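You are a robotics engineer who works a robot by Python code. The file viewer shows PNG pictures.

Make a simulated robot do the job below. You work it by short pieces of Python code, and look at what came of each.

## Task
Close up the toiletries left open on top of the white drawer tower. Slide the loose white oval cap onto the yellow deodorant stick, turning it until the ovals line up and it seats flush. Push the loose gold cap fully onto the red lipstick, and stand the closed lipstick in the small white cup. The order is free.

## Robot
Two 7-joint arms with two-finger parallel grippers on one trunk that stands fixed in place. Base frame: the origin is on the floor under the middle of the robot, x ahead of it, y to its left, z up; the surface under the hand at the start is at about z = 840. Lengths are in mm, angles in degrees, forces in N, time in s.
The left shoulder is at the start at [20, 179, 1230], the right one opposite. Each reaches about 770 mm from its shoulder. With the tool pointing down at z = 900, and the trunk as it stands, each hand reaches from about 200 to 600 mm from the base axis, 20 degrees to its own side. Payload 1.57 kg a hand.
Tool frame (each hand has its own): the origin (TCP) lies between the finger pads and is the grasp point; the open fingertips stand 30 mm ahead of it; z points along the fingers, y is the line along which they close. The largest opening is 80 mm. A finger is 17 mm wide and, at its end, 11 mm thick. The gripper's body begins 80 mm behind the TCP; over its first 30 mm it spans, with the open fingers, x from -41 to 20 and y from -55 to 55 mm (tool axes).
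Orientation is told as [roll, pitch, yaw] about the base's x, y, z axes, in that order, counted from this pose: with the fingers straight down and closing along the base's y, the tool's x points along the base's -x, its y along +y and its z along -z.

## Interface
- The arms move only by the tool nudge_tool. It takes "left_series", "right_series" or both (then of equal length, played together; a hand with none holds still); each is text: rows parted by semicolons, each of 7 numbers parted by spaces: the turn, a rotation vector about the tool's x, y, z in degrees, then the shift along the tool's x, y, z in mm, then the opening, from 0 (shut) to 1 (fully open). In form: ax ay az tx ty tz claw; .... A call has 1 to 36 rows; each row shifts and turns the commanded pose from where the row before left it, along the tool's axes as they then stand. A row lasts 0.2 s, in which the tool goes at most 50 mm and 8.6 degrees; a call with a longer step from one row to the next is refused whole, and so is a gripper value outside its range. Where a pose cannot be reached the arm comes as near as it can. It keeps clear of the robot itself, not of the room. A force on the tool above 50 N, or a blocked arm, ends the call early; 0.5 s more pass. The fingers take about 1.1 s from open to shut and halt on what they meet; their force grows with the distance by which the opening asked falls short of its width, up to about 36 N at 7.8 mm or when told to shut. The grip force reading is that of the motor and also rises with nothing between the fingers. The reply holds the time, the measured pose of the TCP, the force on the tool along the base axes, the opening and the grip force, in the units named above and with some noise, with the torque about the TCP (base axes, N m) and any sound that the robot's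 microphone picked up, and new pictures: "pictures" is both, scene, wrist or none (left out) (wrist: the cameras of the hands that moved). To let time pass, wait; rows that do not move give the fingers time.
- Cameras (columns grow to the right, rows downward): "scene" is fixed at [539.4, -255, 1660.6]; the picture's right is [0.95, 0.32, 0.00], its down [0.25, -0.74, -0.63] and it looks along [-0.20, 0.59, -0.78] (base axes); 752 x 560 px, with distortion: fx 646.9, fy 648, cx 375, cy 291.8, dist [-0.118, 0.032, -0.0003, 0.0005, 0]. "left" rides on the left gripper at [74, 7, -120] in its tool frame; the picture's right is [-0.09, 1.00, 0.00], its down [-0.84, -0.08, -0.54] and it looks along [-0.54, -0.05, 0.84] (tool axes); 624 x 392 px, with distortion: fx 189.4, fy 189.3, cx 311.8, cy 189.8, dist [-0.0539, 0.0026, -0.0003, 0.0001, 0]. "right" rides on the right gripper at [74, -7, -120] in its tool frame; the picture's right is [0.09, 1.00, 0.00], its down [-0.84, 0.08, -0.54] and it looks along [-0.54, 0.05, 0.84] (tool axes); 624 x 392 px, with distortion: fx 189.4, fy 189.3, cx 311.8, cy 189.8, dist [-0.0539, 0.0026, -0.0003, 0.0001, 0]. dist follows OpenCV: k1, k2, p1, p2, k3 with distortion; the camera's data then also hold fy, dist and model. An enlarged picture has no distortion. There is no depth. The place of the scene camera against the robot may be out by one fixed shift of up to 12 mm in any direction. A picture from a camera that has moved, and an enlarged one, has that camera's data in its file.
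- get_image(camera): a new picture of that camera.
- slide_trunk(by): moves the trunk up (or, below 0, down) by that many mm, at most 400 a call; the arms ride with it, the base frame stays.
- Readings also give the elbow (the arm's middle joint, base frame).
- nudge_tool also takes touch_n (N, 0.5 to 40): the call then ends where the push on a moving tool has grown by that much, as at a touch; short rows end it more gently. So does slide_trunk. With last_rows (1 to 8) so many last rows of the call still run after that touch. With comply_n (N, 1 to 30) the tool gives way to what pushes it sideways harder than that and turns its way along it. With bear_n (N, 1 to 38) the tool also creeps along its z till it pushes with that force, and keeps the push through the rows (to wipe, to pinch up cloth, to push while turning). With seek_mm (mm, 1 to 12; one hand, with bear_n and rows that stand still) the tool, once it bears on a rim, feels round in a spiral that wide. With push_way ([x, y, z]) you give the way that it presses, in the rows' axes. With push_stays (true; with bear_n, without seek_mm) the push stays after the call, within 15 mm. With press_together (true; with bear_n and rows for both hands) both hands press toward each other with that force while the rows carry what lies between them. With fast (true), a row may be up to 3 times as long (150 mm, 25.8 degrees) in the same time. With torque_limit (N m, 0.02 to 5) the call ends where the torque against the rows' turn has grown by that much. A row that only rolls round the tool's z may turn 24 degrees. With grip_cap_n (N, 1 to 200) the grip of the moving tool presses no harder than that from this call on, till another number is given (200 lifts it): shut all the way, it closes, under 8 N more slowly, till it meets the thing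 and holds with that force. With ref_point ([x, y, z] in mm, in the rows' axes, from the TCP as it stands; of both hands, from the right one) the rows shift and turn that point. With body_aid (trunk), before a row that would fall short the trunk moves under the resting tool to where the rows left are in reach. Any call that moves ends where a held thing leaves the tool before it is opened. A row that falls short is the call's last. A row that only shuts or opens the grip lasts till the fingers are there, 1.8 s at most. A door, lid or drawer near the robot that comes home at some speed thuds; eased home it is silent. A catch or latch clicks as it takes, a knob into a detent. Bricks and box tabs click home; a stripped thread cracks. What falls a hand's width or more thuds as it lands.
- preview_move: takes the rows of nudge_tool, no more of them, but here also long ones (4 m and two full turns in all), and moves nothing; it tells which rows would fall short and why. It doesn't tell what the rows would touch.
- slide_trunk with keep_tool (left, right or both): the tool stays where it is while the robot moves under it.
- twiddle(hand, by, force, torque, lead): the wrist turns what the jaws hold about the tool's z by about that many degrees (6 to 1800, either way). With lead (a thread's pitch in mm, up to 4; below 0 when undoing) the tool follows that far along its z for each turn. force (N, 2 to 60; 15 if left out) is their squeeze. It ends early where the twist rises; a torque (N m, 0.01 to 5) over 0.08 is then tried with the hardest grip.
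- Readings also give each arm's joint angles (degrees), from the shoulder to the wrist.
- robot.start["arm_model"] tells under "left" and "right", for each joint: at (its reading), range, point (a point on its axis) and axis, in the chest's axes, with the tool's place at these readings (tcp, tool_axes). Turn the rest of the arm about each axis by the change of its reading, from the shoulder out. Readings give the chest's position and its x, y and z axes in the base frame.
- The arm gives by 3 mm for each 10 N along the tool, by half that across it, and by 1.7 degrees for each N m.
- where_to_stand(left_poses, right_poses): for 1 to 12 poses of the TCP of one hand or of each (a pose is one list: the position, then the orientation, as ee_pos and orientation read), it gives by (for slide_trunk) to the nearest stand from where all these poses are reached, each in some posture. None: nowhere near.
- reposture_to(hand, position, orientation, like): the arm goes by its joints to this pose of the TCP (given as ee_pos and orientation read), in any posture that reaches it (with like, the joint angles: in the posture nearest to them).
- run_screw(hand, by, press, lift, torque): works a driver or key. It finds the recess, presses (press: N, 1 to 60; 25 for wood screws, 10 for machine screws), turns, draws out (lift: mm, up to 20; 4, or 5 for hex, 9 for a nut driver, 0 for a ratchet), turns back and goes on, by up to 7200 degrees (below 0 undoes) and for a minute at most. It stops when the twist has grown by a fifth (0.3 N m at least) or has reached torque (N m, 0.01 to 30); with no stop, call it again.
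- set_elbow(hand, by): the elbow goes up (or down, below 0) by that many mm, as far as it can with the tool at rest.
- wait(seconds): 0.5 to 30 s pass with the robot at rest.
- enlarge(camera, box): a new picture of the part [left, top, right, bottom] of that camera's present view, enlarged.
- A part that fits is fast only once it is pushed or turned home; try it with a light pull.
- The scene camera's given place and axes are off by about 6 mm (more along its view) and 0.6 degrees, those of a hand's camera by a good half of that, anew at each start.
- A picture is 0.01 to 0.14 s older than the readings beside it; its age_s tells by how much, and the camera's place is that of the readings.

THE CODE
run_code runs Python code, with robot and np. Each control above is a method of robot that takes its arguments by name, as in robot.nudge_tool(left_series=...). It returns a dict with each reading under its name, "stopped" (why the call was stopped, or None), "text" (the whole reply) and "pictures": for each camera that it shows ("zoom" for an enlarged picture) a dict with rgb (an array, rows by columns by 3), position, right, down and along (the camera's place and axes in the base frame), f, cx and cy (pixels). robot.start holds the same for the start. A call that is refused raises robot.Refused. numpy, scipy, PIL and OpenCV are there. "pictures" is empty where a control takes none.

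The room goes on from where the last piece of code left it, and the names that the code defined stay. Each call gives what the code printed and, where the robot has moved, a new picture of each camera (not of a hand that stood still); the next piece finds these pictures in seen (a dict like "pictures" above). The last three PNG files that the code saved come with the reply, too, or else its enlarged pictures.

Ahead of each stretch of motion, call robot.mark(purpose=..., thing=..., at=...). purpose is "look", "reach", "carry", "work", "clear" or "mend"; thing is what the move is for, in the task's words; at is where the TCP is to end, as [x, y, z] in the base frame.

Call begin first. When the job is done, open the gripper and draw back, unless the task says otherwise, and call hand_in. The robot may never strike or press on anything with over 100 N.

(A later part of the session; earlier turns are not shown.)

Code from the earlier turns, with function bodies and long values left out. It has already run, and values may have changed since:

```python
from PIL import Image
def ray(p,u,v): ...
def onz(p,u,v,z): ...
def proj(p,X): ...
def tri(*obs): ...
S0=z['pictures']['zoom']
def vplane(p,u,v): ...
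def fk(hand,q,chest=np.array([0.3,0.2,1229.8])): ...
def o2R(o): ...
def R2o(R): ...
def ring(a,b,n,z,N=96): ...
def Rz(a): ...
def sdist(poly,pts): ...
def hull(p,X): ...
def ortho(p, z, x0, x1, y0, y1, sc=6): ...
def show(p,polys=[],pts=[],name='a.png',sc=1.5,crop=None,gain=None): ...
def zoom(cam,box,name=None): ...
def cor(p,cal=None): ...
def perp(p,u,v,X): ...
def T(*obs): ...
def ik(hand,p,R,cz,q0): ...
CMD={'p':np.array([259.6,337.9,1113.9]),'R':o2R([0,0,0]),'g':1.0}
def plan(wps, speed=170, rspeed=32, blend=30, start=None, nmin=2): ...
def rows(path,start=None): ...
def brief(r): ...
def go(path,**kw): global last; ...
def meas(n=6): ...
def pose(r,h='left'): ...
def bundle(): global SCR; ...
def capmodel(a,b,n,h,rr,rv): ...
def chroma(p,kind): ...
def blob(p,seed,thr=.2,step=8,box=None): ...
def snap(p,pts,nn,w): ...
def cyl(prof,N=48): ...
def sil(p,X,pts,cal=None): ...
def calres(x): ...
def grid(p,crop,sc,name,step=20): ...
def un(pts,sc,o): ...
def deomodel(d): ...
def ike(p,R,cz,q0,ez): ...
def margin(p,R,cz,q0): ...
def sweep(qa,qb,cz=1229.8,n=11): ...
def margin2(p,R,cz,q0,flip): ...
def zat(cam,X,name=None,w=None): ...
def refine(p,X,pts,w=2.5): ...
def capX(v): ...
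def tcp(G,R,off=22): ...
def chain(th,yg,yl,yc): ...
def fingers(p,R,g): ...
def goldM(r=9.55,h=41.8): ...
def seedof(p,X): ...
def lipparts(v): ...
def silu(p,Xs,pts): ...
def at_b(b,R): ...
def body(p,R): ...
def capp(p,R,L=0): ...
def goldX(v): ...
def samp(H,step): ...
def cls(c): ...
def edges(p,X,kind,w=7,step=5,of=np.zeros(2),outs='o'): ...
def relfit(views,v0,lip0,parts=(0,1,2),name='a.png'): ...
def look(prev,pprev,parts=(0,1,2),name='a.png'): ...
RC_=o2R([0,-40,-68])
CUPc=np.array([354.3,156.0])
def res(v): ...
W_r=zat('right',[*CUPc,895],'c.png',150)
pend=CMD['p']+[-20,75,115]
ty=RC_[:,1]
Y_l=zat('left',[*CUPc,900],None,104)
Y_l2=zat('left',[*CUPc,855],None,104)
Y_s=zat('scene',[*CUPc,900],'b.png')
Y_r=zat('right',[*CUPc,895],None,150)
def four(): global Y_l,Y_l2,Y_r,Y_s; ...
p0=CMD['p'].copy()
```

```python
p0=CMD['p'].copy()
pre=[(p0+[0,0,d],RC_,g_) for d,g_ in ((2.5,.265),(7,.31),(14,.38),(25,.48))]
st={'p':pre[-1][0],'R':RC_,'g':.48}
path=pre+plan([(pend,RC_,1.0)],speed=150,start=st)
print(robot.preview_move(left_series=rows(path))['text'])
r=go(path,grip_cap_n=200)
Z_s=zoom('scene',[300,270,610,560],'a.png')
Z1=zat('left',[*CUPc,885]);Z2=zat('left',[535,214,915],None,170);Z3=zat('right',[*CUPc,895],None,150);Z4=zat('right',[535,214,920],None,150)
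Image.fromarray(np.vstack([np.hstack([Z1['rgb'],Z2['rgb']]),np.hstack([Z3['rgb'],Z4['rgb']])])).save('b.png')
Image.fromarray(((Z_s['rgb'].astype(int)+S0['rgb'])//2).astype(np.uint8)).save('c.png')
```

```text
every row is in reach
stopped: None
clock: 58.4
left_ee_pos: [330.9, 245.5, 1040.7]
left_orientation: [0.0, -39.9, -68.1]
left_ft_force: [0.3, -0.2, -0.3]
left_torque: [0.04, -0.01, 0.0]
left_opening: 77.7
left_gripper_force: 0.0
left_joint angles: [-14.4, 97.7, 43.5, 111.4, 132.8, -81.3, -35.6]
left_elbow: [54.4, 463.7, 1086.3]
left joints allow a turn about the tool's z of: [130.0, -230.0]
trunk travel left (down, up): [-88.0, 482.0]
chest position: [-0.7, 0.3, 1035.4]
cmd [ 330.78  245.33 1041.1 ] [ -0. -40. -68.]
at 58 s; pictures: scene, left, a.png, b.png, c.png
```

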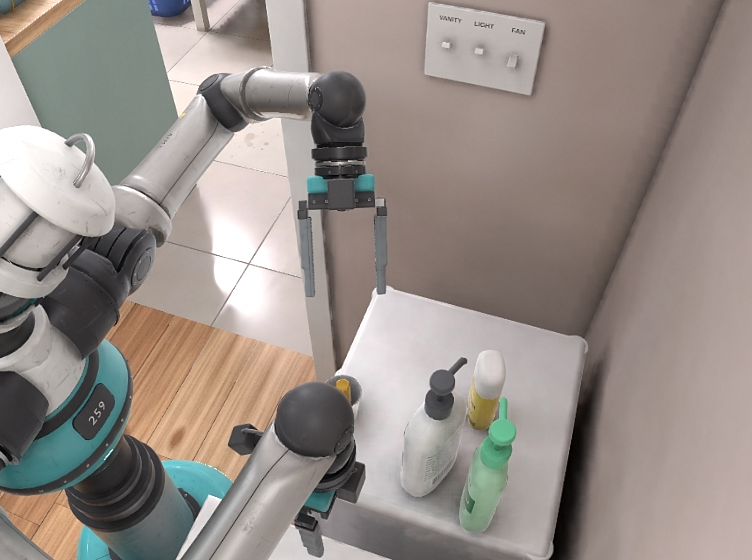

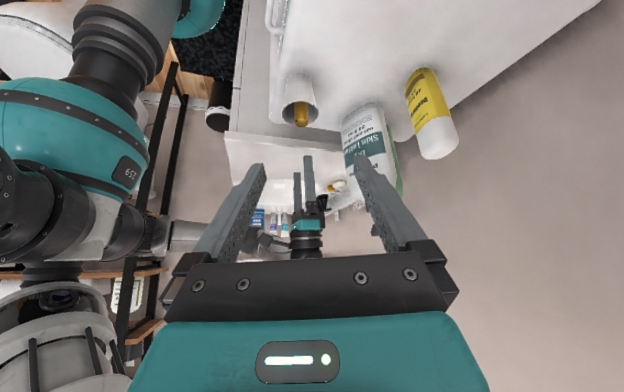

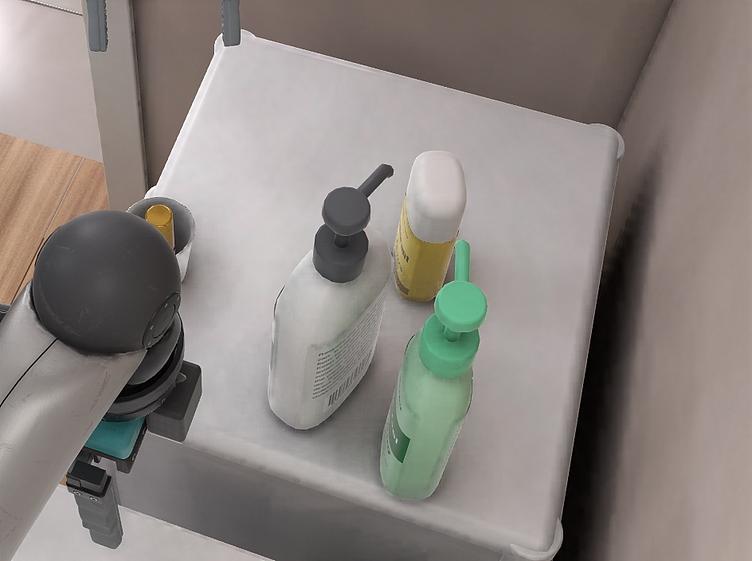

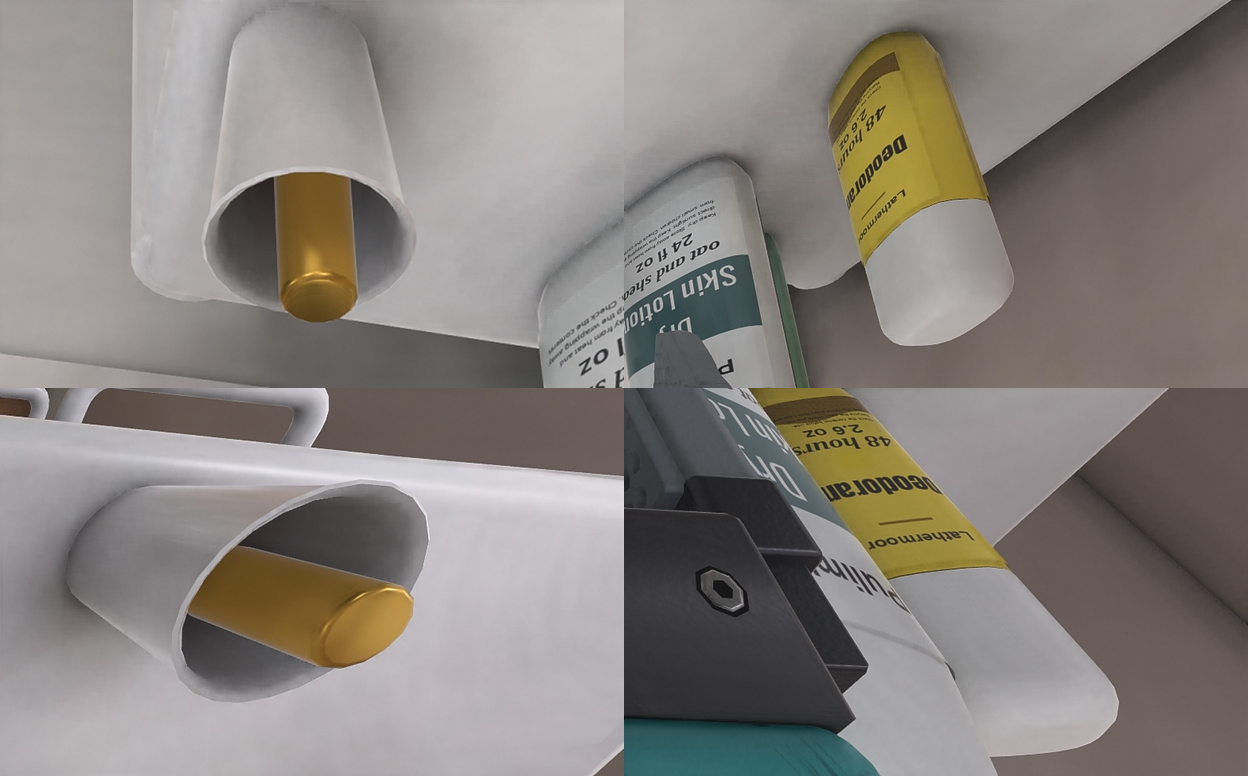

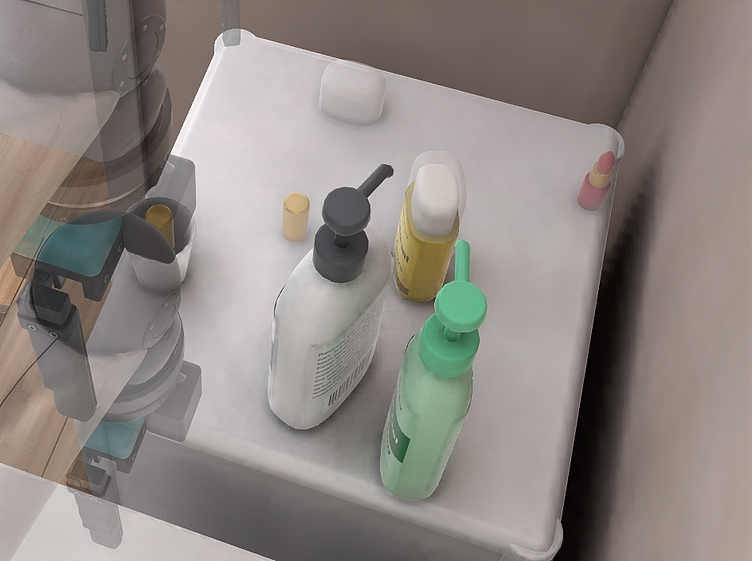

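Request:
hand_in()

```text
Handed in.
```

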